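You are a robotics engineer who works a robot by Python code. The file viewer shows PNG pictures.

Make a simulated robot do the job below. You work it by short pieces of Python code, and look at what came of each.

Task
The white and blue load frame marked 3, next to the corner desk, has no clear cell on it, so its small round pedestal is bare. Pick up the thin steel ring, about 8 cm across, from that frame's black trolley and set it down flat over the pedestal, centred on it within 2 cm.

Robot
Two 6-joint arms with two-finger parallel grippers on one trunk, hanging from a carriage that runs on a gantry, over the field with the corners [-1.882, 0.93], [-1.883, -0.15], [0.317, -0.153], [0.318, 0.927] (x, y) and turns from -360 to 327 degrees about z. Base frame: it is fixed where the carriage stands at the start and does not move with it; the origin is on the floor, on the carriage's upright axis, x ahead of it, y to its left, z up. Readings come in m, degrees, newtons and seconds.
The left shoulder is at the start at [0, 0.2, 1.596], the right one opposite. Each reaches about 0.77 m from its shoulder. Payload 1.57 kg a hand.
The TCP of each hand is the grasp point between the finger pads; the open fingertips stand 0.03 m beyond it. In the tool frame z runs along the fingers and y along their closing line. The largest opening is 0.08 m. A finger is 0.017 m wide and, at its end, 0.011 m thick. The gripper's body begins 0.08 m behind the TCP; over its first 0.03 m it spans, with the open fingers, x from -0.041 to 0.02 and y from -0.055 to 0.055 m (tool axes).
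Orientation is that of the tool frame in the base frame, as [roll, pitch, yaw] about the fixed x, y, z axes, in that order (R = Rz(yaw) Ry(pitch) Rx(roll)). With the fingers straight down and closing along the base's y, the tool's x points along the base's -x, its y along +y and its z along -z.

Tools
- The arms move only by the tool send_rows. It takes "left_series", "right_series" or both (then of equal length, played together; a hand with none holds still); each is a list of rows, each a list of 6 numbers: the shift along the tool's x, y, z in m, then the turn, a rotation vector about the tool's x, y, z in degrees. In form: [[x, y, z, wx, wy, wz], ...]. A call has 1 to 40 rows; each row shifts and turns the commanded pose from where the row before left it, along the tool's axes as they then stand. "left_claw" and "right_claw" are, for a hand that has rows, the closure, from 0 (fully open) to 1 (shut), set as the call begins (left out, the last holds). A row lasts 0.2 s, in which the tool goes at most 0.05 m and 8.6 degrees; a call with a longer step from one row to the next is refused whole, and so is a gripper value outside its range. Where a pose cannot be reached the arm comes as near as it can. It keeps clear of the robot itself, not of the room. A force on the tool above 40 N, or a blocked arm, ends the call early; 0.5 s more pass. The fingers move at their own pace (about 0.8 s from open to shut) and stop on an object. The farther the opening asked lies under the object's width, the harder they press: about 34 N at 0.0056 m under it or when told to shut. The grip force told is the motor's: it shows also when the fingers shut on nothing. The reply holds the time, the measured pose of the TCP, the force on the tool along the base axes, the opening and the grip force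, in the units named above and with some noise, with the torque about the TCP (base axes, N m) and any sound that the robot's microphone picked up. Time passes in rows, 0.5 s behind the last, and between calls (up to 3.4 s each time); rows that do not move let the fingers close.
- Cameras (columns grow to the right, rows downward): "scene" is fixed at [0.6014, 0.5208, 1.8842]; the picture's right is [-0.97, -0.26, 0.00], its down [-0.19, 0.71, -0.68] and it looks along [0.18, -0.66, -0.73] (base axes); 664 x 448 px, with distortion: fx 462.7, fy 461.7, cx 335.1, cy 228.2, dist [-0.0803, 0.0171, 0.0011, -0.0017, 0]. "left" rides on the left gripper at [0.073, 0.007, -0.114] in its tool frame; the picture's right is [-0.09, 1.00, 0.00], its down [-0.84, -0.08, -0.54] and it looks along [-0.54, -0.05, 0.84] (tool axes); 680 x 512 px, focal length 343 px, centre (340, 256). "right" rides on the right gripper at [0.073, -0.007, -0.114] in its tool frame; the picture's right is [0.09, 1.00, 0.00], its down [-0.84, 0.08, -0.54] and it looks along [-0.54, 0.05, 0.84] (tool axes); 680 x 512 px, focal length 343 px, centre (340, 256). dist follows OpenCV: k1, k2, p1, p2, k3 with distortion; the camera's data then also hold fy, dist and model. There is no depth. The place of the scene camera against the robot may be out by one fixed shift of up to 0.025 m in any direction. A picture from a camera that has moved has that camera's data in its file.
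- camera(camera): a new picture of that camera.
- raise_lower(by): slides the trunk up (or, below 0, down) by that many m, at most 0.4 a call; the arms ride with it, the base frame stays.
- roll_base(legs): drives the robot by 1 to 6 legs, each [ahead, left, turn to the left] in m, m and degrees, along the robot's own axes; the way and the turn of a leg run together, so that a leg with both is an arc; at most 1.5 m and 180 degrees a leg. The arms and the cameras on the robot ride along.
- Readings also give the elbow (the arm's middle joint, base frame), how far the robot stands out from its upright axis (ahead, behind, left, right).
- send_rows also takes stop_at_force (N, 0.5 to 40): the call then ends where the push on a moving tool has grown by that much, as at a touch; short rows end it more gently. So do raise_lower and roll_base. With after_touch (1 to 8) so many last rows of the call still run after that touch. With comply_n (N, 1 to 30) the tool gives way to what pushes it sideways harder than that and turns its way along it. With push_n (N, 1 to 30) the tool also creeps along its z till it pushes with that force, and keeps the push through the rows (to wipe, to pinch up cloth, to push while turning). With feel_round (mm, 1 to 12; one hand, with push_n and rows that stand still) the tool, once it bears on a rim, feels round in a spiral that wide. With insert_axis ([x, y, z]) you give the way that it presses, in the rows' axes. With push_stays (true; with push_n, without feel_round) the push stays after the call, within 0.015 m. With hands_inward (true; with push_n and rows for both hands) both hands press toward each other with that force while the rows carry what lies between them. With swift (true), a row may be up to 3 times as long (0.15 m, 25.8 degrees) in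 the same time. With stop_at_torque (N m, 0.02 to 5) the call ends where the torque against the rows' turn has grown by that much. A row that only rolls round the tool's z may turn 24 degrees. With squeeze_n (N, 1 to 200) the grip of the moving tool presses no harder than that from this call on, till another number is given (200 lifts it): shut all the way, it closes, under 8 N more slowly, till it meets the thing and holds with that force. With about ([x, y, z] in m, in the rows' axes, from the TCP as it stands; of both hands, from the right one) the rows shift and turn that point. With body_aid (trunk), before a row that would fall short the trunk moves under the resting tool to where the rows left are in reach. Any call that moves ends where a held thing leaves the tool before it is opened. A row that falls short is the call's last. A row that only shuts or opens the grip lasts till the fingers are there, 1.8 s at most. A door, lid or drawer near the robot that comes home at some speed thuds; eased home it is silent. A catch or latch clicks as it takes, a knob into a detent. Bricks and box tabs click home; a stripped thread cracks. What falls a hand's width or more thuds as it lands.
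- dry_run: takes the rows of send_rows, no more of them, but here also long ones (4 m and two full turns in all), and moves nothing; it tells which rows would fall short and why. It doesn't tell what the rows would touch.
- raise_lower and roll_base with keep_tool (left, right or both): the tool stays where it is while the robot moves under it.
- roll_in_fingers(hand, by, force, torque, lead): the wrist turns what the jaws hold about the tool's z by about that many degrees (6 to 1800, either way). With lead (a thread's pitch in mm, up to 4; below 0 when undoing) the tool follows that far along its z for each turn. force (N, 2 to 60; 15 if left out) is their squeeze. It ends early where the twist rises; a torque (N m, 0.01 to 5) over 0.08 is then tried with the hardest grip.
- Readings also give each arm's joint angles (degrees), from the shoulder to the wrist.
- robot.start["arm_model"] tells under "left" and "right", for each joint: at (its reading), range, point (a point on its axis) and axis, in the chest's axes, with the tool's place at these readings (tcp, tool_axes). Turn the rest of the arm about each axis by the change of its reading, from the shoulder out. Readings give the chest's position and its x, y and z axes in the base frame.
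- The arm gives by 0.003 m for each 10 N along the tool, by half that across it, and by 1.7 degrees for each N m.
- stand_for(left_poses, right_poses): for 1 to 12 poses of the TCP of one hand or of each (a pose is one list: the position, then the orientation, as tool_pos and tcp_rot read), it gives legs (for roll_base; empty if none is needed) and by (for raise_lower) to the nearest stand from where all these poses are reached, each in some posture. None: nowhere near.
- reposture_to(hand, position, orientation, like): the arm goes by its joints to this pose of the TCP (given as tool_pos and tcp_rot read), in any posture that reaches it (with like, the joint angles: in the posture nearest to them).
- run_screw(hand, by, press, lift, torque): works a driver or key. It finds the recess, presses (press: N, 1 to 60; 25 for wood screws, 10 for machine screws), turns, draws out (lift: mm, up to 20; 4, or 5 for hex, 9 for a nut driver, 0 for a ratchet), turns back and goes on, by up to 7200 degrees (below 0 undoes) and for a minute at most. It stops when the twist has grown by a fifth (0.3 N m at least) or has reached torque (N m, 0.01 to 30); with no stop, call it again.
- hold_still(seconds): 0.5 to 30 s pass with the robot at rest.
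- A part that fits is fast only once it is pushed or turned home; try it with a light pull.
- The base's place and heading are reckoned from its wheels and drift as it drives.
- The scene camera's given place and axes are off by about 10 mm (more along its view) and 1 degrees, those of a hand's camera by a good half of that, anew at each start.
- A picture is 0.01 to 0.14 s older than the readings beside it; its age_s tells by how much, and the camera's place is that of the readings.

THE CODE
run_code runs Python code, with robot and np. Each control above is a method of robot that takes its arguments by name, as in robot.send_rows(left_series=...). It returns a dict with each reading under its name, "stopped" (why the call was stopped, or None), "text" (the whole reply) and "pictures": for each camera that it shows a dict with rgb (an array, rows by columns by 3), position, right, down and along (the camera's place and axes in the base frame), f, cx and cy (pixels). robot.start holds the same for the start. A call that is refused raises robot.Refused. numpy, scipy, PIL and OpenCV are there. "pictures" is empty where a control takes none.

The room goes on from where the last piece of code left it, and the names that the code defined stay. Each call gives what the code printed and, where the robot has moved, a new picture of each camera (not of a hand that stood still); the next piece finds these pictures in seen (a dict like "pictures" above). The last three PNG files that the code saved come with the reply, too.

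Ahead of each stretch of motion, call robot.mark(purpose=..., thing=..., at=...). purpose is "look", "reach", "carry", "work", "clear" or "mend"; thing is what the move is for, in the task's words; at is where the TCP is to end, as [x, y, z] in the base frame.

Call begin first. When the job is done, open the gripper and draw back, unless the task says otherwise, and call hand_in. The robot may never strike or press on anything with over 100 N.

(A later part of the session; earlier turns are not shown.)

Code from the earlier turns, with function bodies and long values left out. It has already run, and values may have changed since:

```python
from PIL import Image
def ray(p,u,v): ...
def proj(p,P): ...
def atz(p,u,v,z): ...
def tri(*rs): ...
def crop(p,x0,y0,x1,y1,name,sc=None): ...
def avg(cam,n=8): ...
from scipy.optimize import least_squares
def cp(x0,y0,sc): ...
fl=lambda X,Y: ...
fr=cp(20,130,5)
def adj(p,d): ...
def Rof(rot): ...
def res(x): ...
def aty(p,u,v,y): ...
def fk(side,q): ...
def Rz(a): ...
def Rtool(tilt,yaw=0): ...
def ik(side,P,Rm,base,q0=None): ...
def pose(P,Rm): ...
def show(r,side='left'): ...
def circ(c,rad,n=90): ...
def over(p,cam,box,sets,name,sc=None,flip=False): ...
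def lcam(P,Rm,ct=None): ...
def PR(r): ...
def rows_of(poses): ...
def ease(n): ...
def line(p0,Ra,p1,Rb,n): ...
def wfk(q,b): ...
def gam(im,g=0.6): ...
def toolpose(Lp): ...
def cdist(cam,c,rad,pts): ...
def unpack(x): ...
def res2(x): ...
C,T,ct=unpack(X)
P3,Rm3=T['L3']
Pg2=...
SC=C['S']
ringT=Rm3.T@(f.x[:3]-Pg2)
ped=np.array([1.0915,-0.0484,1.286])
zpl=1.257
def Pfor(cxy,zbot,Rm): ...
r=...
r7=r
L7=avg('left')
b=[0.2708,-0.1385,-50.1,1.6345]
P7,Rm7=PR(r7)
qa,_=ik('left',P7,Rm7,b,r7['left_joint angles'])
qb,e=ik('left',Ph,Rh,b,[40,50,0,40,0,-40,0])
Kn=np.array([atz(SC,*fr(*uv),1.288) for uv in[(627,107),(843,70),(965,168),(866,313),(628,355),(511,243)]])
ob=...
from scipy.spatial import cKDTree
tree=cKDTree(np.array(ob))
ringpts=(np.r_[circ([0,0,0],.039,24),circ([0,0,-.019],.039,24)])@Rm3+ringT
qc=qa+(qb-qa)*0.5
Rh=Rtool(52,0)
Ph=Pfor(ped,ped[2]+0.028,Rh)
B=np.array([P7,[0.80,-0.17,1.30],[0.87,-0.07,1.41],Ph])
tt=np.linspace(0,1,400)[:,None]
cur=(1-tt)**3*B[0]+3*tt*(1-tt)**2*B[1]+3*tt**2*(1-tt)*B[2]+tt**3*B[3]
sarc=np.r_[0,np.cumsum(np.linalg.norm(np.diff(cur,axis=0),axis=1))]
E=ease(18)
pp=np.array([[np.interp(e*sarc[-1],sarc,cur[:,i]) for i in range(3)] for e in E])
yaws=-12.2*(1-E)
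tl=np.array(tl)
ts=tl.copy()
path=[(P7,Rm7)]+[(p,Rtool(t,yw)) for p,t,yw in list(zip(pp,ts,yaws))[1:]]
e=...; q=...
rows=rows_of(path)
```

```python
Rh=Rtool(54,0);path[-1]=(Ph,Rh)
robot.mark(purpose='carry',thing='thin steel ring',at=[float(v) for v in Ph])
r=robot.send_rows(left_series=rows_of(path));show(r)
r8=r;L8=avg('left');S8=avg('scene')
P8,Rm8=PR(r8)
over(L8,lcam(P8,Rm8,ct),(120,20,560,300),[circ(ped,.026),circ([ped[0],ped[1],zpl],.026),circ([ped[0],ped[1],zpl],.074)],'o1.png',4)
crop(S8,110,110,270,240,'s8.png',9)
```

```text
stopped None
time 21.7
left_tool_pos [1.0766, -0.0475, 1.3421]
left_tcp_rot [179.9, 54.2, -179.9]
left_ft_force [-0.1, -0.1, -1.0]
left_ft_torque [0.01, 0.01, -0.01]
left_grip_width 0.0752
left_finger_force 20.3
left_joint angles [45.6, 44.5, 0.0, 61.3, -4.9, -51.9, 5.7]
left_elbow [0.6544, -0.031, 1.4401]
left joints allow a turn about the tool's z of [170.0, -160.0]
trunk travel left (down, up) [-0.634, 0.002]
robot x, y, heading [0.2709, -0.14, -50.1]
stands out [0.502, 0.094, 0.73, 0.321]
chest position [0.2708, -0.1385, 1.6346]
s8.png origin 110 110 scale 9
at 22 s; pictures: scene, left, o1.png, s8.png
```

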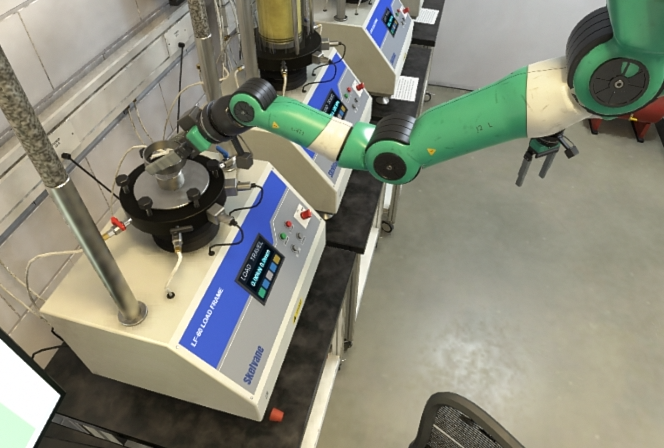

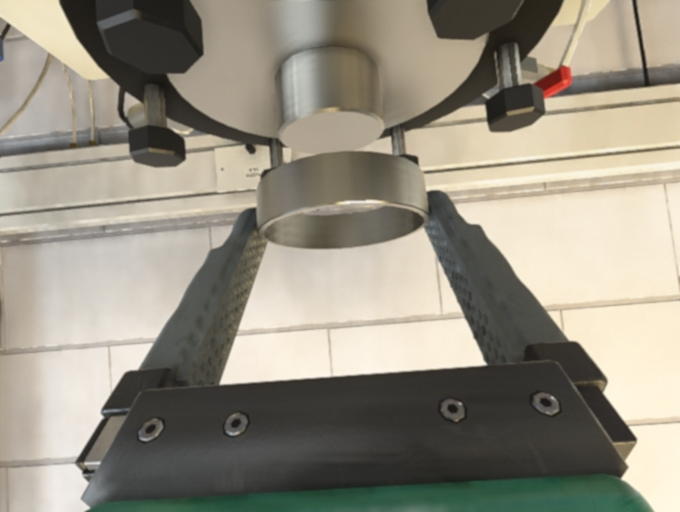

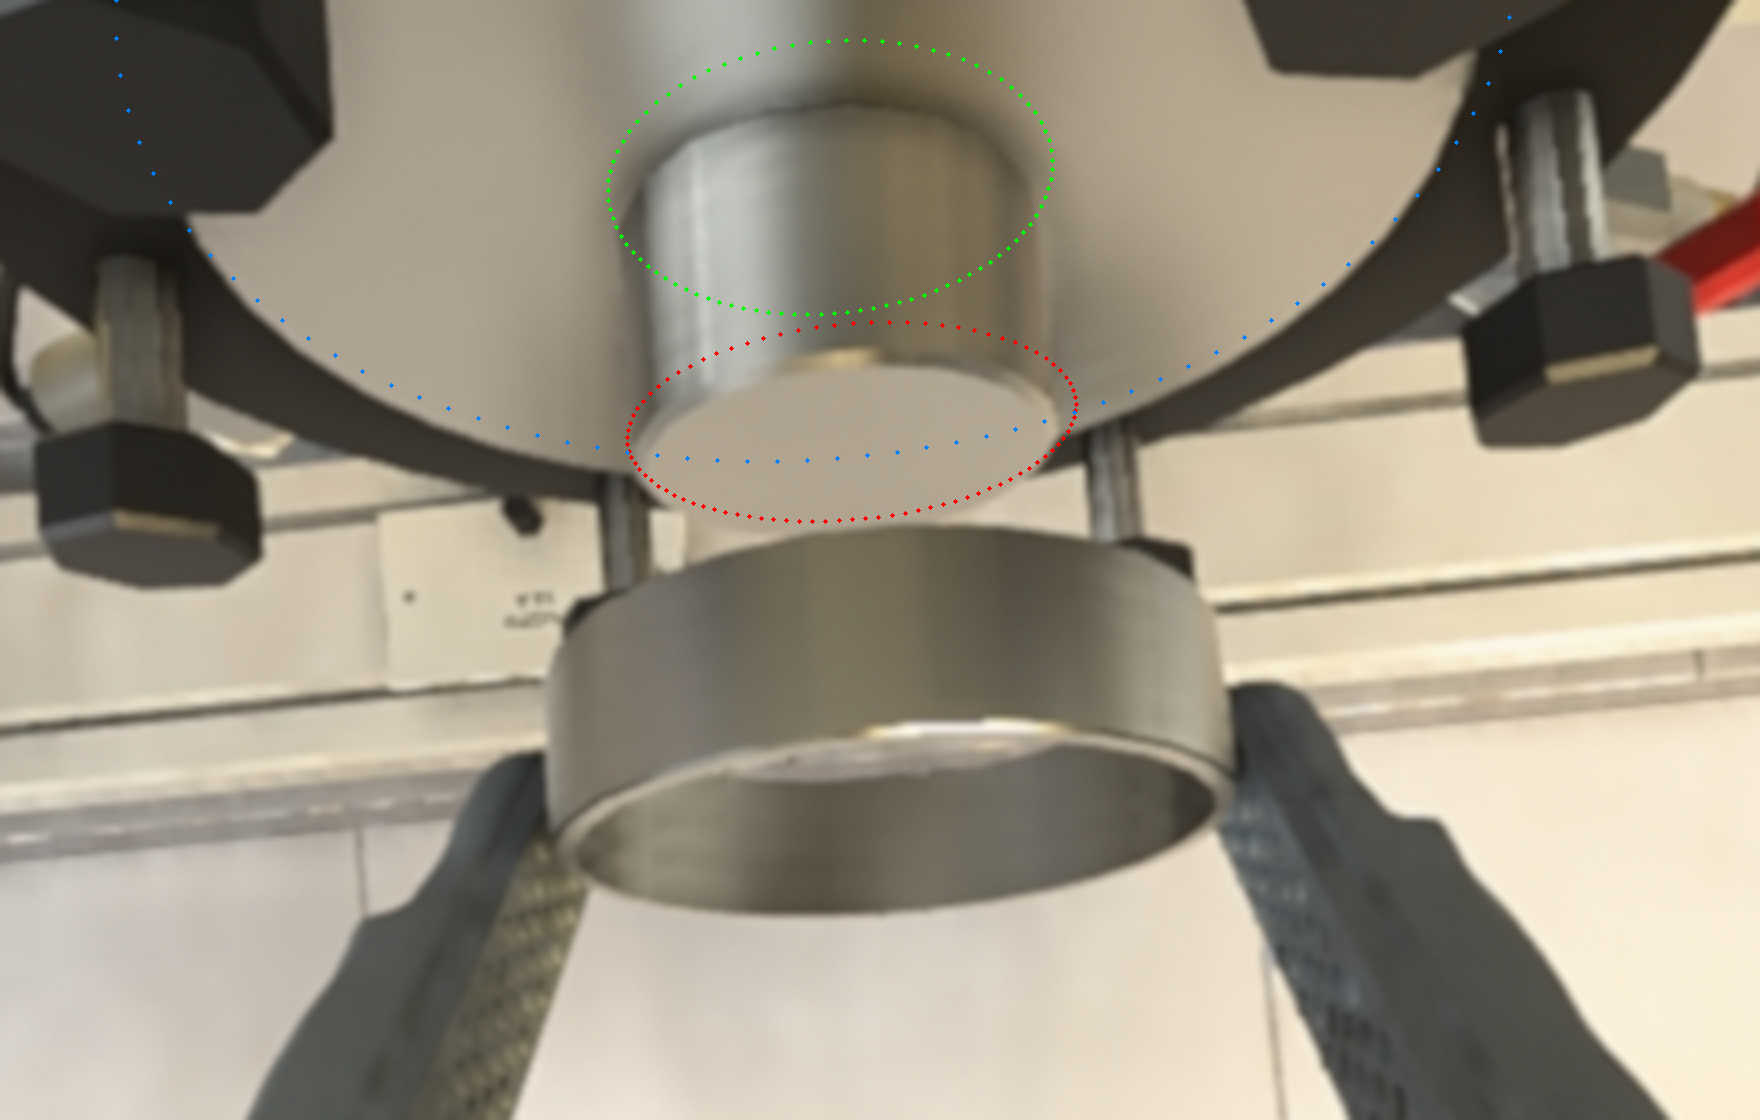

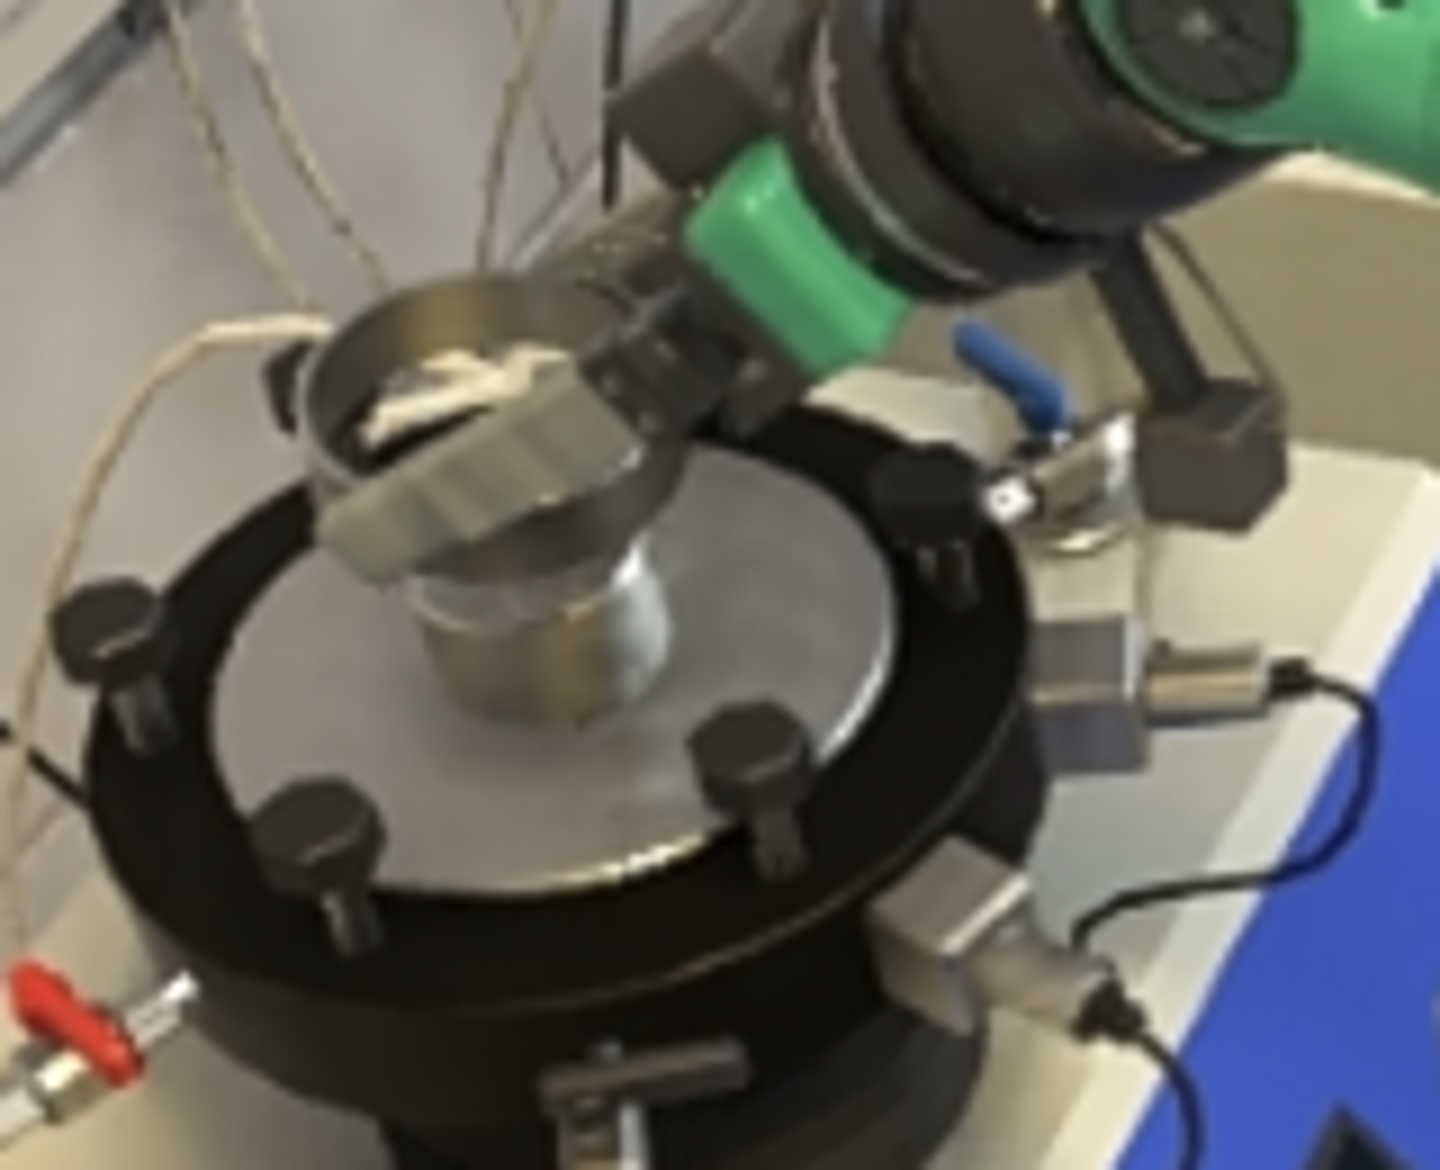

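```python
o8=cp(120,20,4);s8=cp(110,110,9);pd=cp(90,120,7)
c8=lcam(P8,Rm8,ct)
def heldring(P,Rm,rad,dz=0,n=90): return P+(circ([0,0,dz],rad,n)@Rm3+ringT)@Rm.T
def res3(v):
    cx_,cy_,zt_,zp_,rp,rq,du,dv=v;Sx=dict(SC);Sx['cx']=SC['cx']+du*1000;Sx['cy']=SC['cy']+dv*1000
    return np.r_[cdist(c8,[cx_,cy_,zt_],rp-.001,[o8(*t) for t in[(640,463),(1057,425),(880,365),(720,393),(1000,381),(700,514),(980,501)]]),
    cdist(c8,[cx_,cy_,zp_],rp,[o8(*t) for t in[(850,103),(700,135),(970,125),(650,175),(1020,170)]]),
    cdist(c8,[cx_,cy_,zp_],rq,[o8(*t) for t in[(190,220),(300,345),(450,432),(600,470),(1150,408),(1300,320),(1420,195),(1478,55)]]),
    2*cdist(Sx,[cx_,cy_,zp_],rq,[pd(*t) for t in[(302,490),(838,410),(640,271),(500,626),(660,598),(420,327)]]),
    2*cdist(Sx,[cx_,cy_,zt_],rp-.0005,[pd(*t) for t in[(453,378),(640,345),(530,422),(565,300)]]),du*1000/1.,dv*1000/1.]
f3=least_squares(res3,[1.092,-.048,1.286,1.259,.025,.074,0,0],x_scale=.001);print(f3.x,f3.fun.round(1))
v=f3.x
over(S8,SC,(110,110,270,240),[heldring(P8,Rm8,.037),heldring(P8,Rm8,.0385,-.019),circ([v[0],v[1],v[3]],v[5])],'o2.png',9)
over(L8,c8,(120,20,560,300),[circ(v[:3],v[4]),circ([v[0],v[1],v[3]],v[4]),circ([v[0],v[1],v[3]],v[5]),heldring(P8,Rm8,.0385),heldring(P8,Rm8,.0385,-.019)],'o1.png',4)
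print('ring centre now',P8+Rm8@ringT)
```

```text
[ 1.102  -0.0492  1.2844  1.256   0.0262  0.0752  0.0041  0.0008] [ 1.6  1.3 -0.7 -0.1 -0.2 -0.7 -0.6 -0.5  0.2 -0.1 -0.5 -1.4 -0.9 -1.3
  0.3  0.   0.7 -0.  -0.6  0.3  0.   0.8  0.   0.8  1.5  0.7 -0.4  0.7
 -0.2  1.   4.1  0.8]
ring centre now [ 1.0902 -0.0475  1.3334]
at 22 s; pictures: o2.png, o1.png
```

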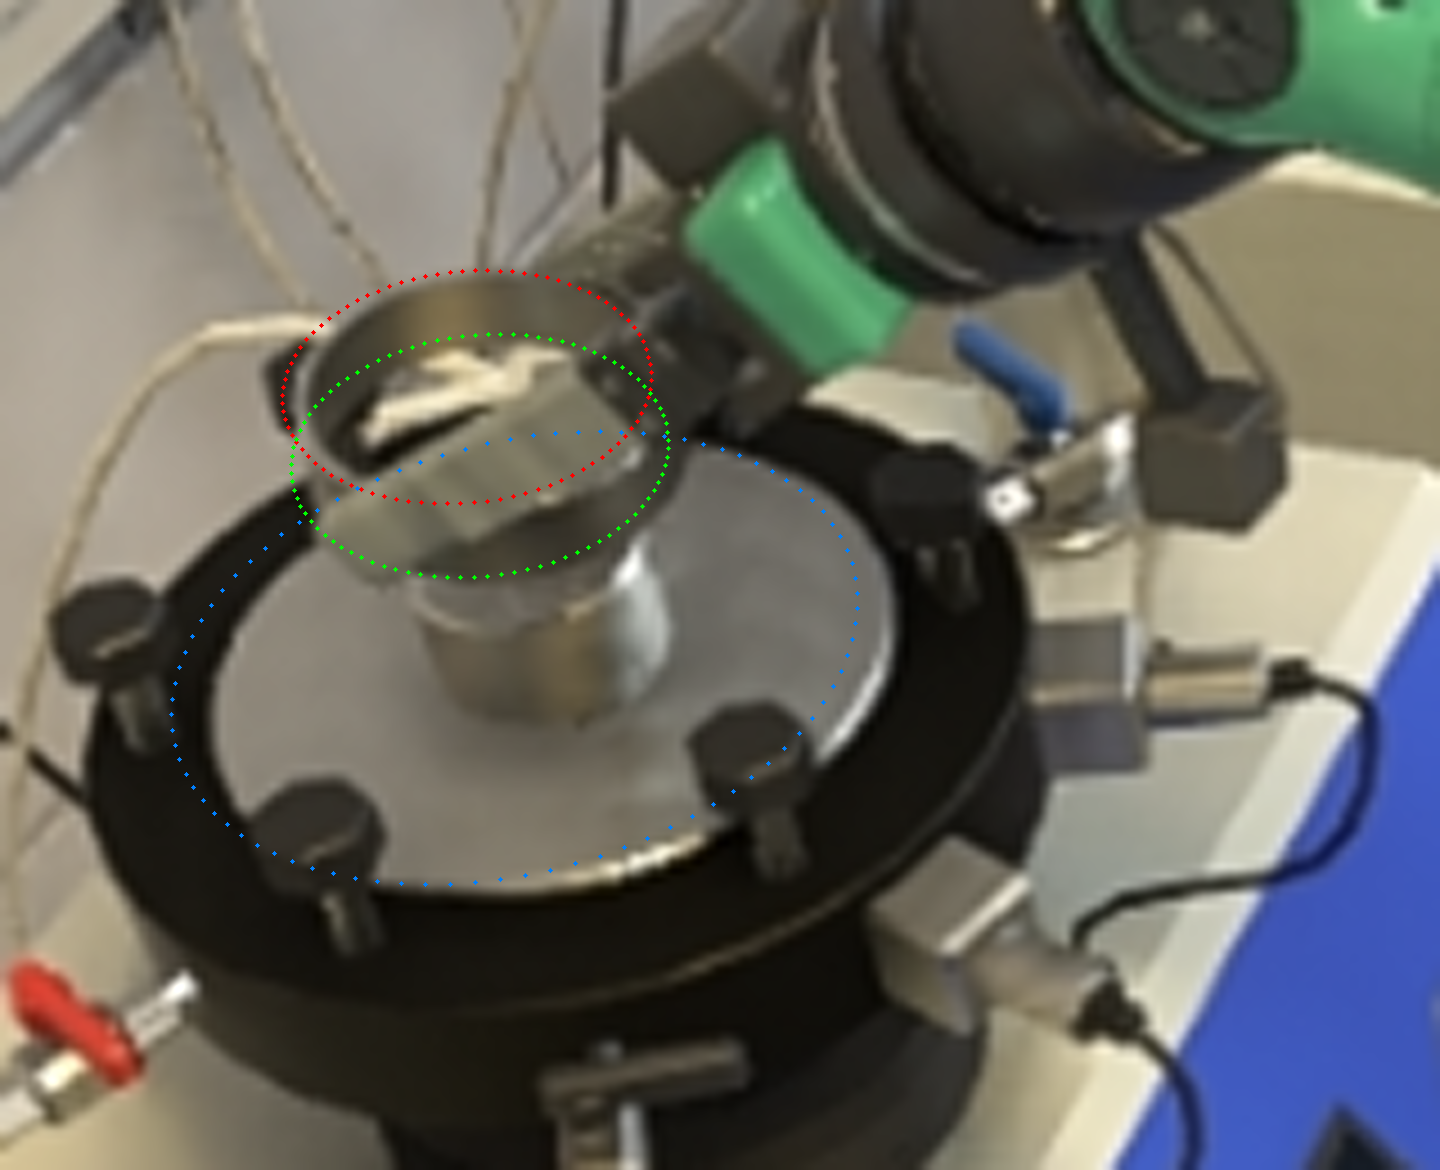

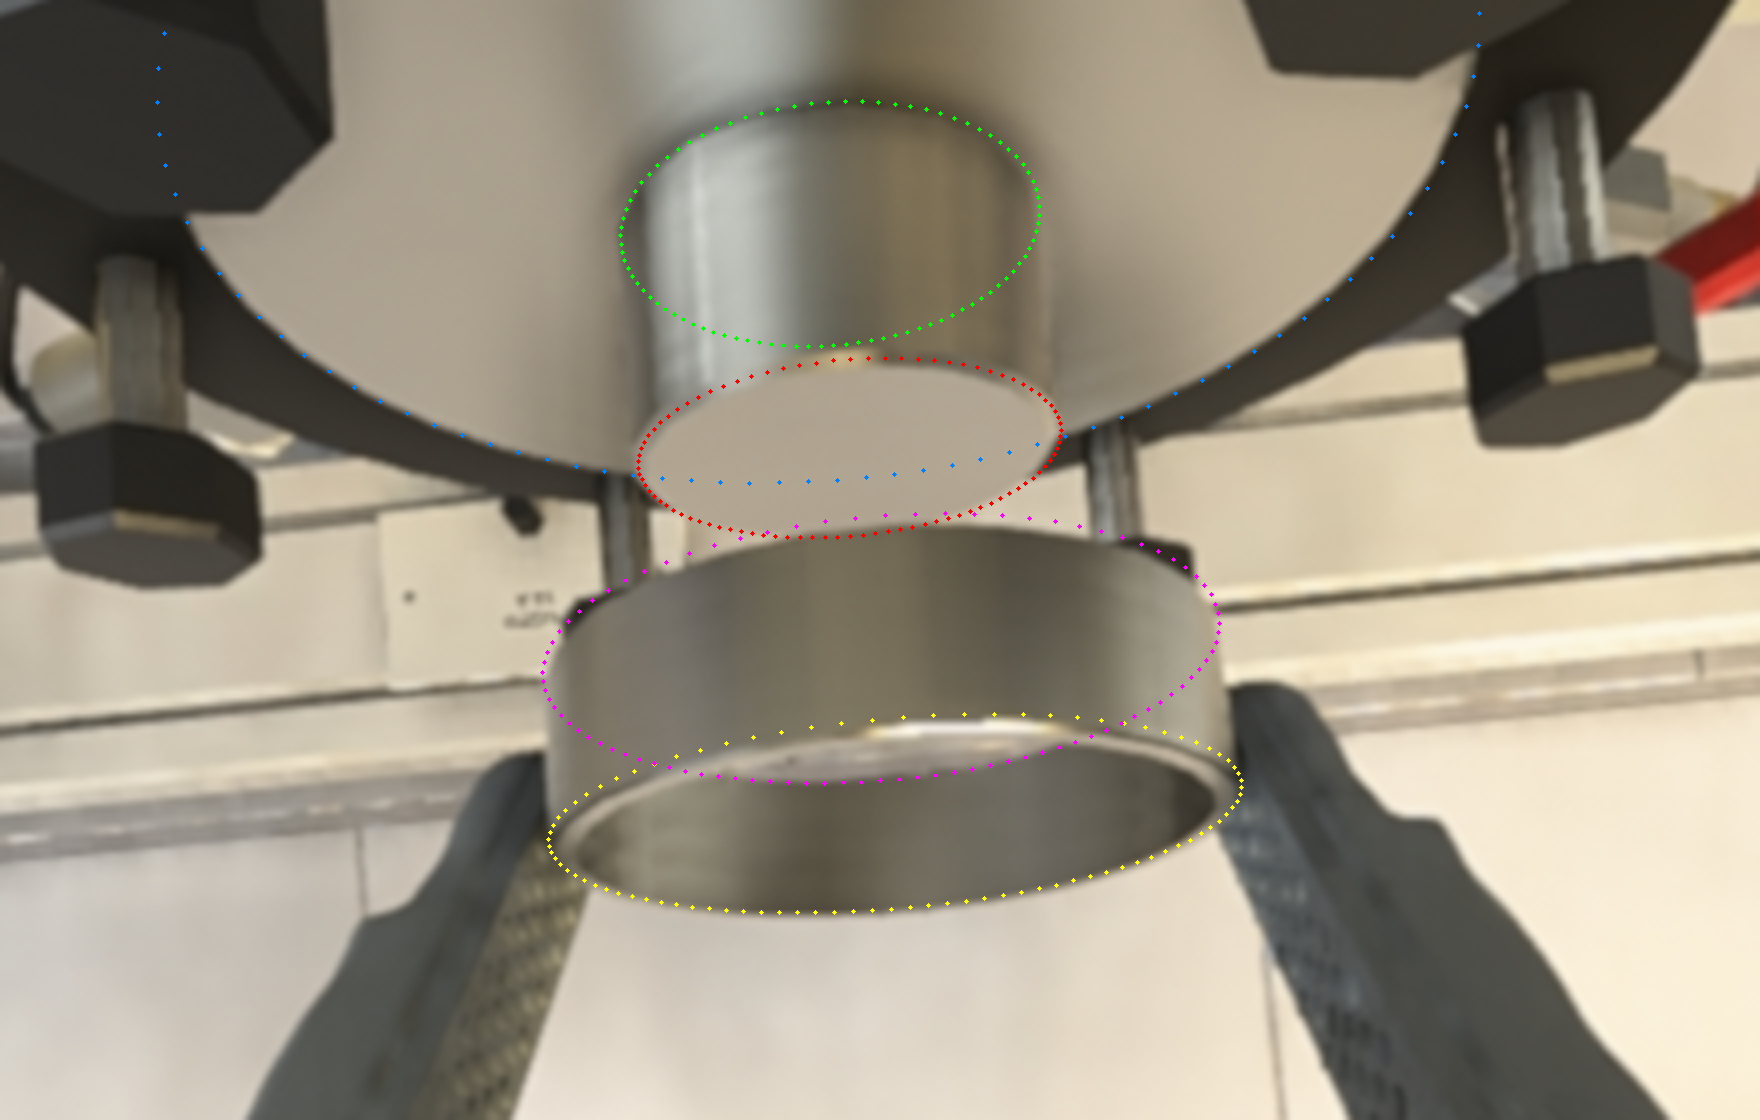

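```python
ped=np.array([1.099,-0.0482,1.285]);zpl=1.257
Rp=Rtool(46.8,0);Pa=Pfor(ped,ped[2]+0.005,Rp);Pp=Pfor(ped,zpl,Rp)
print(Pa,Pp,ik('left',Pa,Rp,b),ik('left',Pp-[0,0,.004],Rp,b))
path=line(P8,Rm8,Pa,Rp,5)
print(robot.dry_run(left_series=rows_of(path+[(Pp-[0,0,.004],Rp)]))['text'])
d=robot.dry_run(left_series=rows_of(path))
if 'every row is in reach' in d['text']:
    robot.mark(purpose='carry',thing='thin steel ring',at=[float(v) for v in Pp])
    r=robot.send_rows(left_series=rows_of(path));show(r)
    r9=r;L9=avg('left');S9=avg('scene');P9,Rm9=PR(r9)
    over(L9,lcam(P9,Rm9,ct),(120,20,560,300),[circ(ped,.0255),circ([ped[0],ped[1],zpl],.0255),circ([ped[0],ped[1],zpl],.0745)],'o1.png',4)
    crop(S9,110,110,270,240,'s8.png',9)
```

```text
[ 1.0866 -0.0482  1.3194] [ 1.0866 -0.0482  1.2864] (array([ 45.7808,  53.2575,   0.    ,  43.2424,  -4.1208, -49.8499,
         5.6098]), np.float64(1.8102323546079932e-11)) (array([ 45.7807,  55.7153,   0.    ,  28.9803,  -5.1083, -38.0831,
         6.9743]), np.float64(1.2515578834846411e-11))
every row is in reach
stopped None
time 23.1
left_tool_pos [1.086, -0.0481, 1.3192]
left_tcp_rot [-179.8, 46.5, -179.8]
left_ft_force [-0.6, 0.1, 0.1]
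left_ft_torque [0.03, -0.01, 0.01]
left_grip_width 0.0752
left_finger_force 19.9
left_joint angles [45.8, 53.4, 0.0, 43.1, -4.2, -50.2, 5.9]
left_elbow [0.6862, -0.0307, 1.4805]
left joints allow a turn about the tool's z of [170.0, -160.0]
trunk travel left (down, up) [-0.634, 0.002]
robot x, y, heading [0.271, -0.14, -50.1]
stands out [0.508, 0.094, 0.736, 0.321]
chest position [0.2708, -0.1385, 1.6346]
s8.png origin 110 110 scale 9
at 23 s; pictures: scene, left, o1.png, s8.png
```

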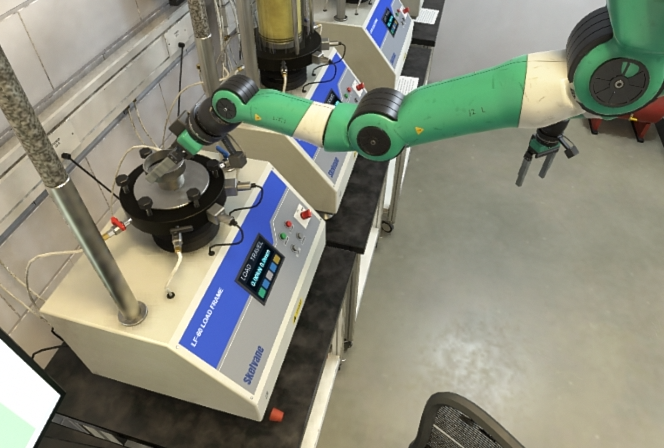

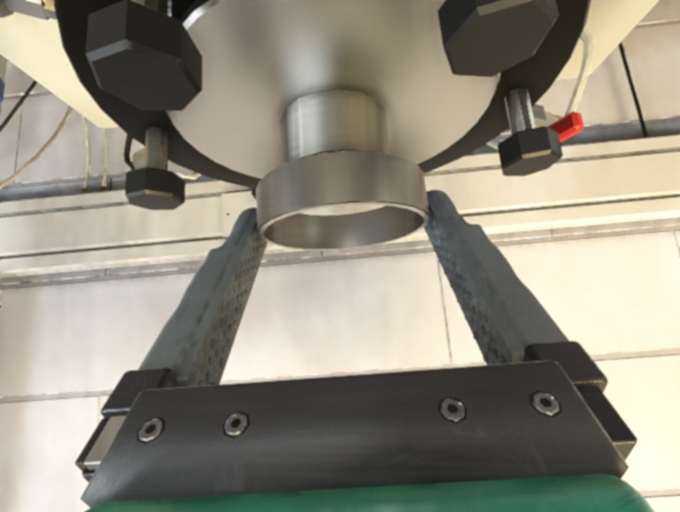

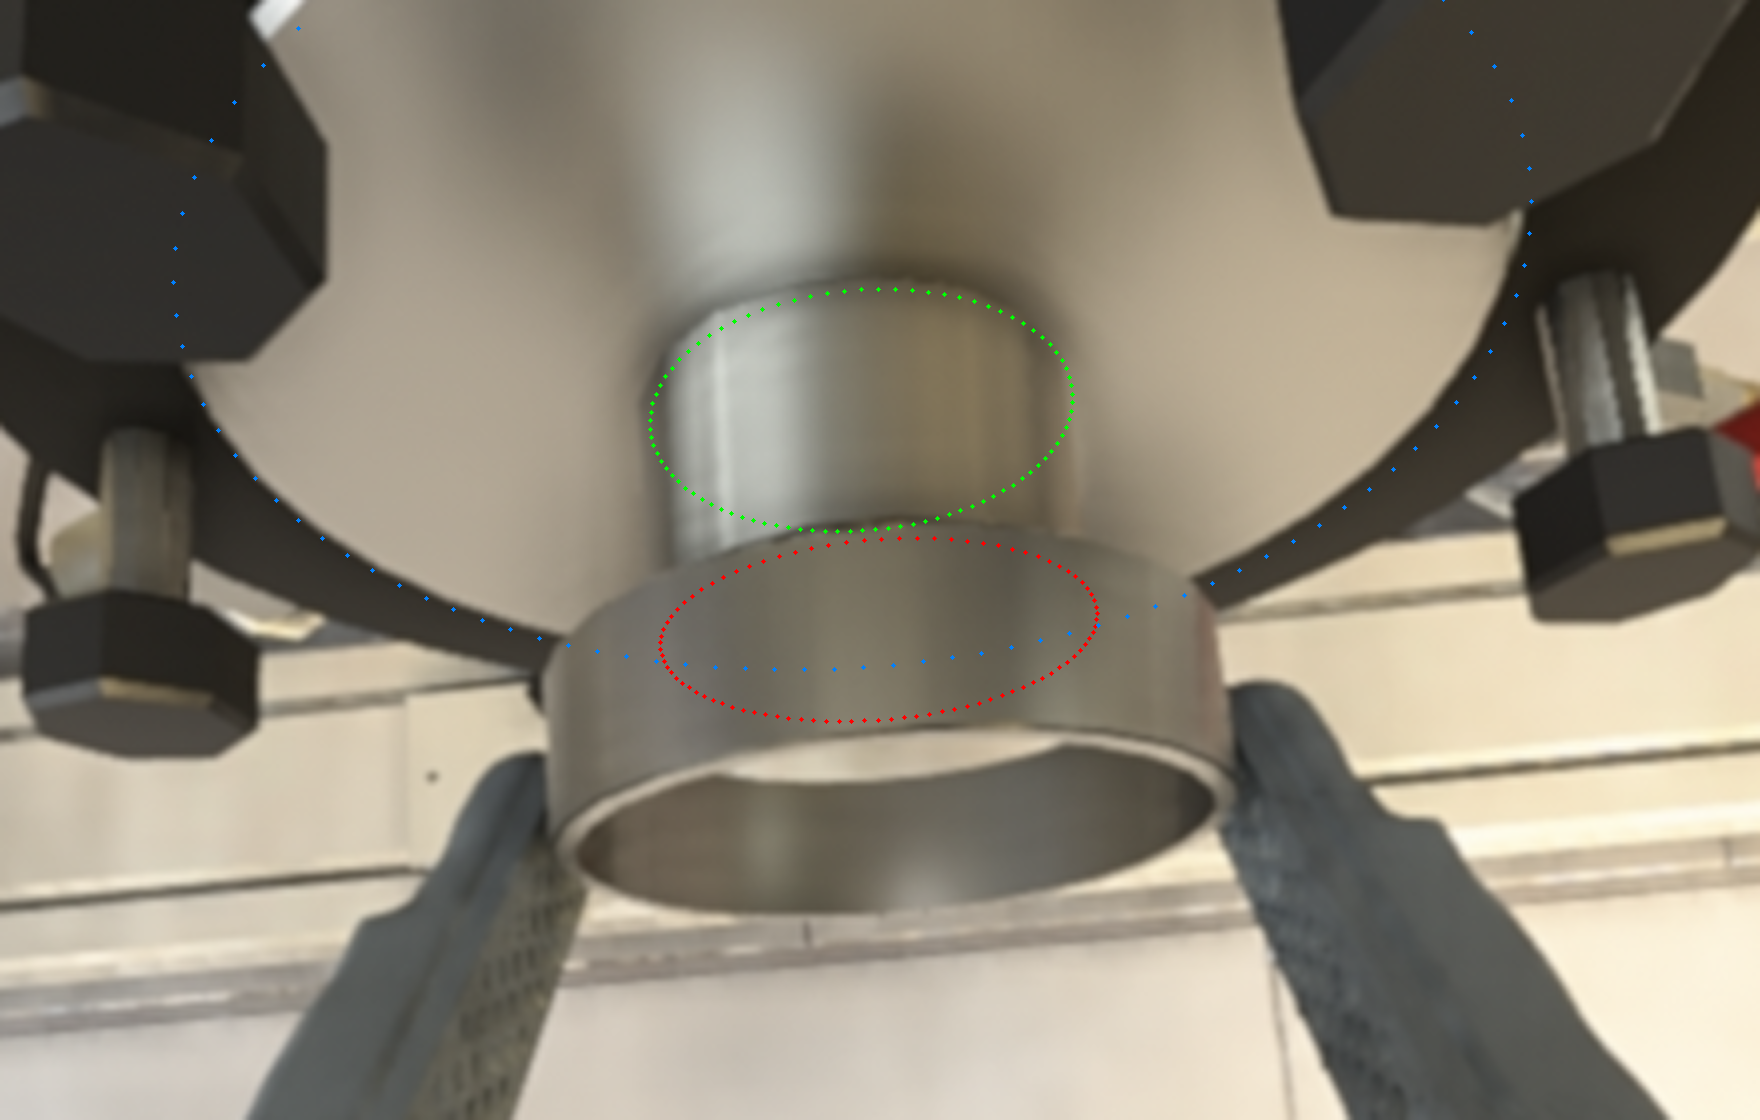

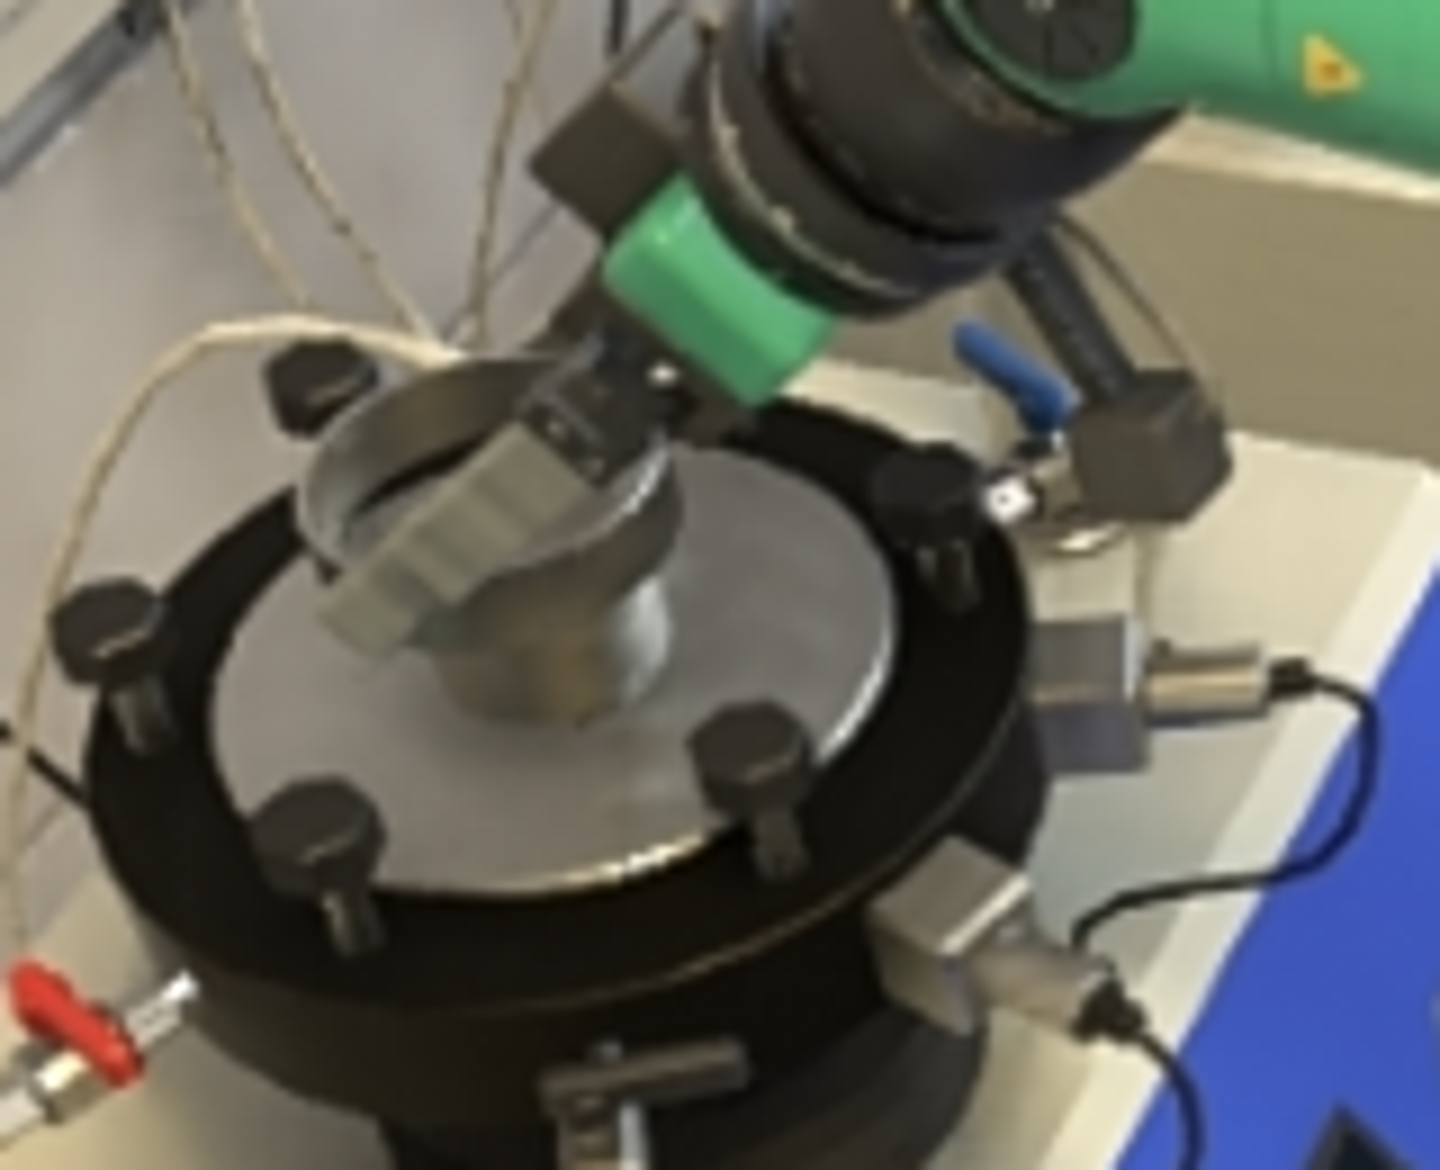

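```python
dz=np.cumsum([0]+[0.0047]*6+[0.0015]*7)
path=[(P9+[0,-0.0005*min(1,z/0.02),-z],Rm9) for z in dz]
r=robot.send_rows(left_series=rows_of(path),stop_at_force=3);show(r)
r10=r;L10=avg('left');S10=avg('scene')
crop(L10,120,60,560,340,'o1.png',4);crop(S10,110,110,270,240,'s8.png',9)
```

```text
stopped stopped in row 13 (left hand): the force on the tool changed by as much as was asked; the commanded pose now lies on the row's line, as far along as the tool got
time 26.3
left_tool_pos [1.0879, -0.0484, 1.2855]
left_tcp_rot [-179.9, 46.7, -179.8]
left_ft_force [0.1, -0.2, 0.0]
left_ft_torque [0.01, -0.03, 0.0]
left_grip_width 0.0752
left_finger_force 20.0
left_joint angles [45.6, 55.9, 0.0, 29.4, -5.6, -38.7, 7.6]
left_elbow [0.6947, -0.0318, 1.4934]
left joints allow a turn about the tool's z of [180.0, -160.0]
trunk travel left (down, up) [-0.634, 0.002]
robot x, y, heading [0.271, -0.14, -50.1]
stands out [0.51, 0.094, 0.736, 0.321]
chest position [0.2709, -0.1385, 1.6345]
stopped in row 13 (left hand) the force on the tool changed by as much as was asked; the commanded pose now lies on the row's line, as far along as the tool got
o1.png origin 120 60 scale 4
s8.png origin 110 110 scale 9
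at 26 s; pictures: scene, left, o1.png, s8.png
```

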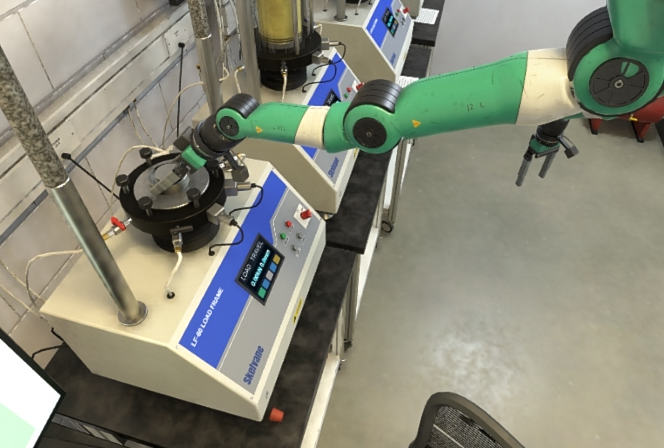

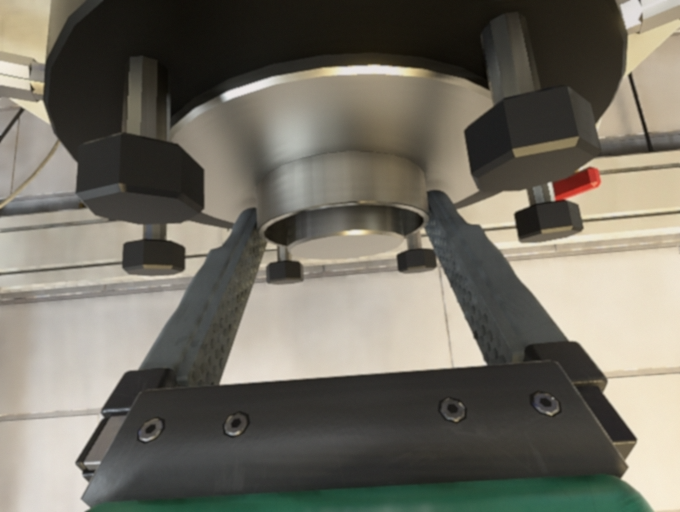

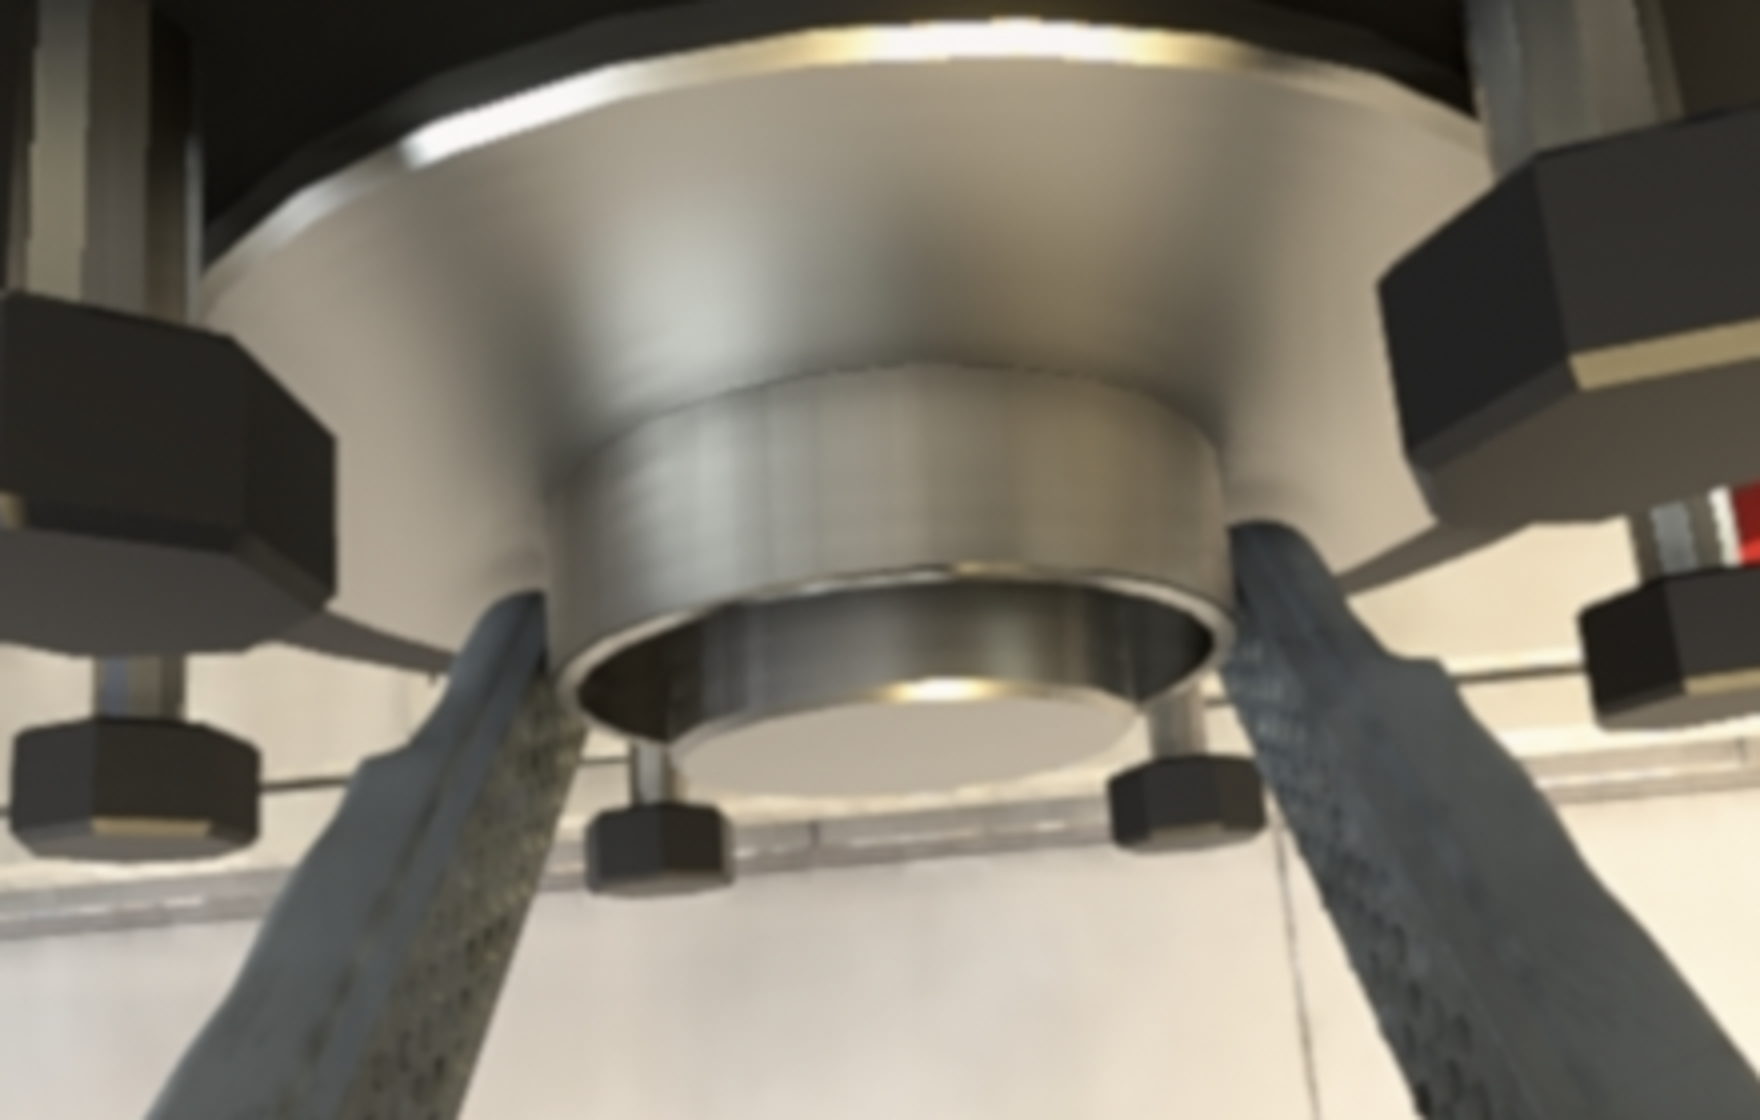

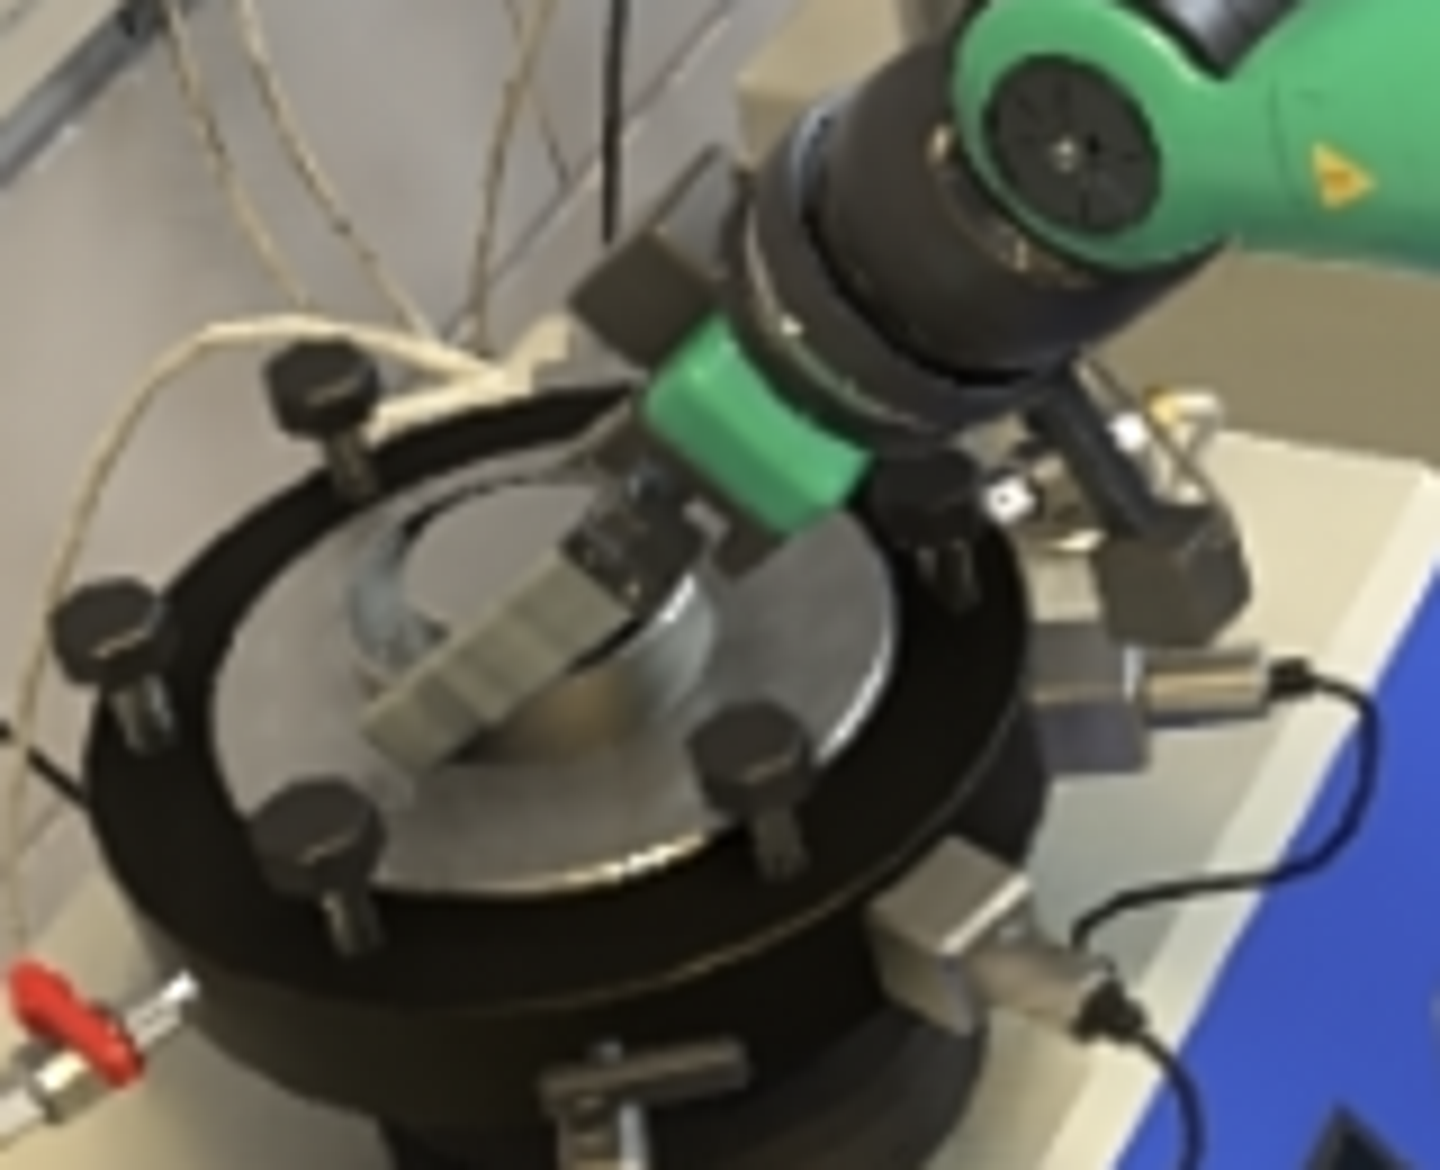

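```python
P10,Rm10=PR(r10)
B=np.array([P10,P10+[-0.02,0,0.075],[1.02,P10[1],1.36],[0.91,P10[1],1.355]])
cur=(1-tt)**3*B[0]+3*tt*(1-tt)**2*B[1]+3*tt**2*(1-tt)*B[2]+tt**3*B[3]
sarc=np.r_[0,np.cumsum(np.linalg.norm(np.diff(cur,axis=0),axis=1))];E=ease(11)
pp=np.array([[np.interp(e*sarc[-1],sarc,cur[:,i]) for i in range(3)] for e in E])
ts=np.interp(E,[0,.1,.3,.5,.75,1],[46.7,47.3,55,62,68,72.5])
path=[(P10,Rm10)]+[(p,Rtool(t,0.15)) for p,t in list(zip(pp,ts))[1:]];q=np.array(r10['left_joint angles']);ok=True
for (p,Rm),t in zip(path,ts):
    q,e=ik('left',p,Rm,b,q);ok&=e<1e-3
    print(p,round(t),round(q[5],1),round(e,4),'tip',p+Rm@[.0085,0,.03],'cam',round(tree.query(p+Rm@[.08,.007,-.125])[0]-.025,3))
rows=rows_of(path);d=robot.dry_run(left_series=rows);print(d['text'])
if ok and 'every row is in reach' in d['text']:
    robot.mark(purpose='clear',thing='thin steel ring',at=[float(v) for v in pp[-1]])
    r=robot.send_rows(left_series=[[0]*6],left_claw=0);print(r['left_grip_width'],r['left_ft_force'],r['stopped'])
    if r['left_grip_width']>0.0795:
        r=robot.send_rows(left_series=rows);show(r)
        r11=r;L11=avg('left');S11=avg('scene')
        Image.fromarray(L11['rgb'][::-1,::-1]).resize((1700,1280),Image.LANCZOS).save('o1.png');crop(S11,110,110,270,240,'s8.png',9)
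```

```text
[ 1.0879 -0.0484  1.2855] 47 -38.3 0.0 tip [ 1.1039 -0.0484  1.2587] cam 0.021
[ 1.0851 -0.0484  1.2951] 47 -43.7 0.0 tip [ 1.1012 -0.0484  1.2684] cam 0.028
[ 1.0793 -0.0484  1.3096] 48 -49.4 0.0 tip [ 1.096  -0.0484  1.2832] cam 0.041
[ 1.0689 -0.0484  1.3266] 52 -53.1 0.0 tip [ 1.0872 -0.0484  1.3013] cam 0.054
[ 1.0517 -0.0484  1.3418] 56 -55.0 0.0009 tip [ 1.0718 -0.0483  1.3179] cam 0.071
[ 1.0288 -0.0484  1.3514] 60 -55.0 0.0021 tip [ 1.0504 -0.0483  1.329 ] cam 0.076
[ 1.0036 -0.0484  1.3556] 63 -55.0 0.0006 tip [ 1.0266 -0.0483  1.3346] cam 0.077
[ 0.9786 -0.0484  1.3568] 66 -54.0 0.0 tip [ 1.0027 -0.0483  1.337 ] cam 0.082
[ 0.9555 -0.0484  1.3567] 69 -52.2 0.0 tip [ 0.9804 -0.0483  1.3379] cam 0.091
[ 0.9356 -0.0484  1.3561] 70 -50.7 0.0 tip [ 0.961  -0.0483  1.338 ] cam 0.102
[ 0.92   -0.0484  1.3554] 72 -49.2 0.0 tip [ 0.9458 -0.0483  1.3379] cam 0.112
[ 0.91   -0.0484  1.355 ] 72 -48.1 0.0 tip [ 0.9361 -0.0483  1.3379] cam 0.119
every row is in reach
at 26 s; pictures: scene
```

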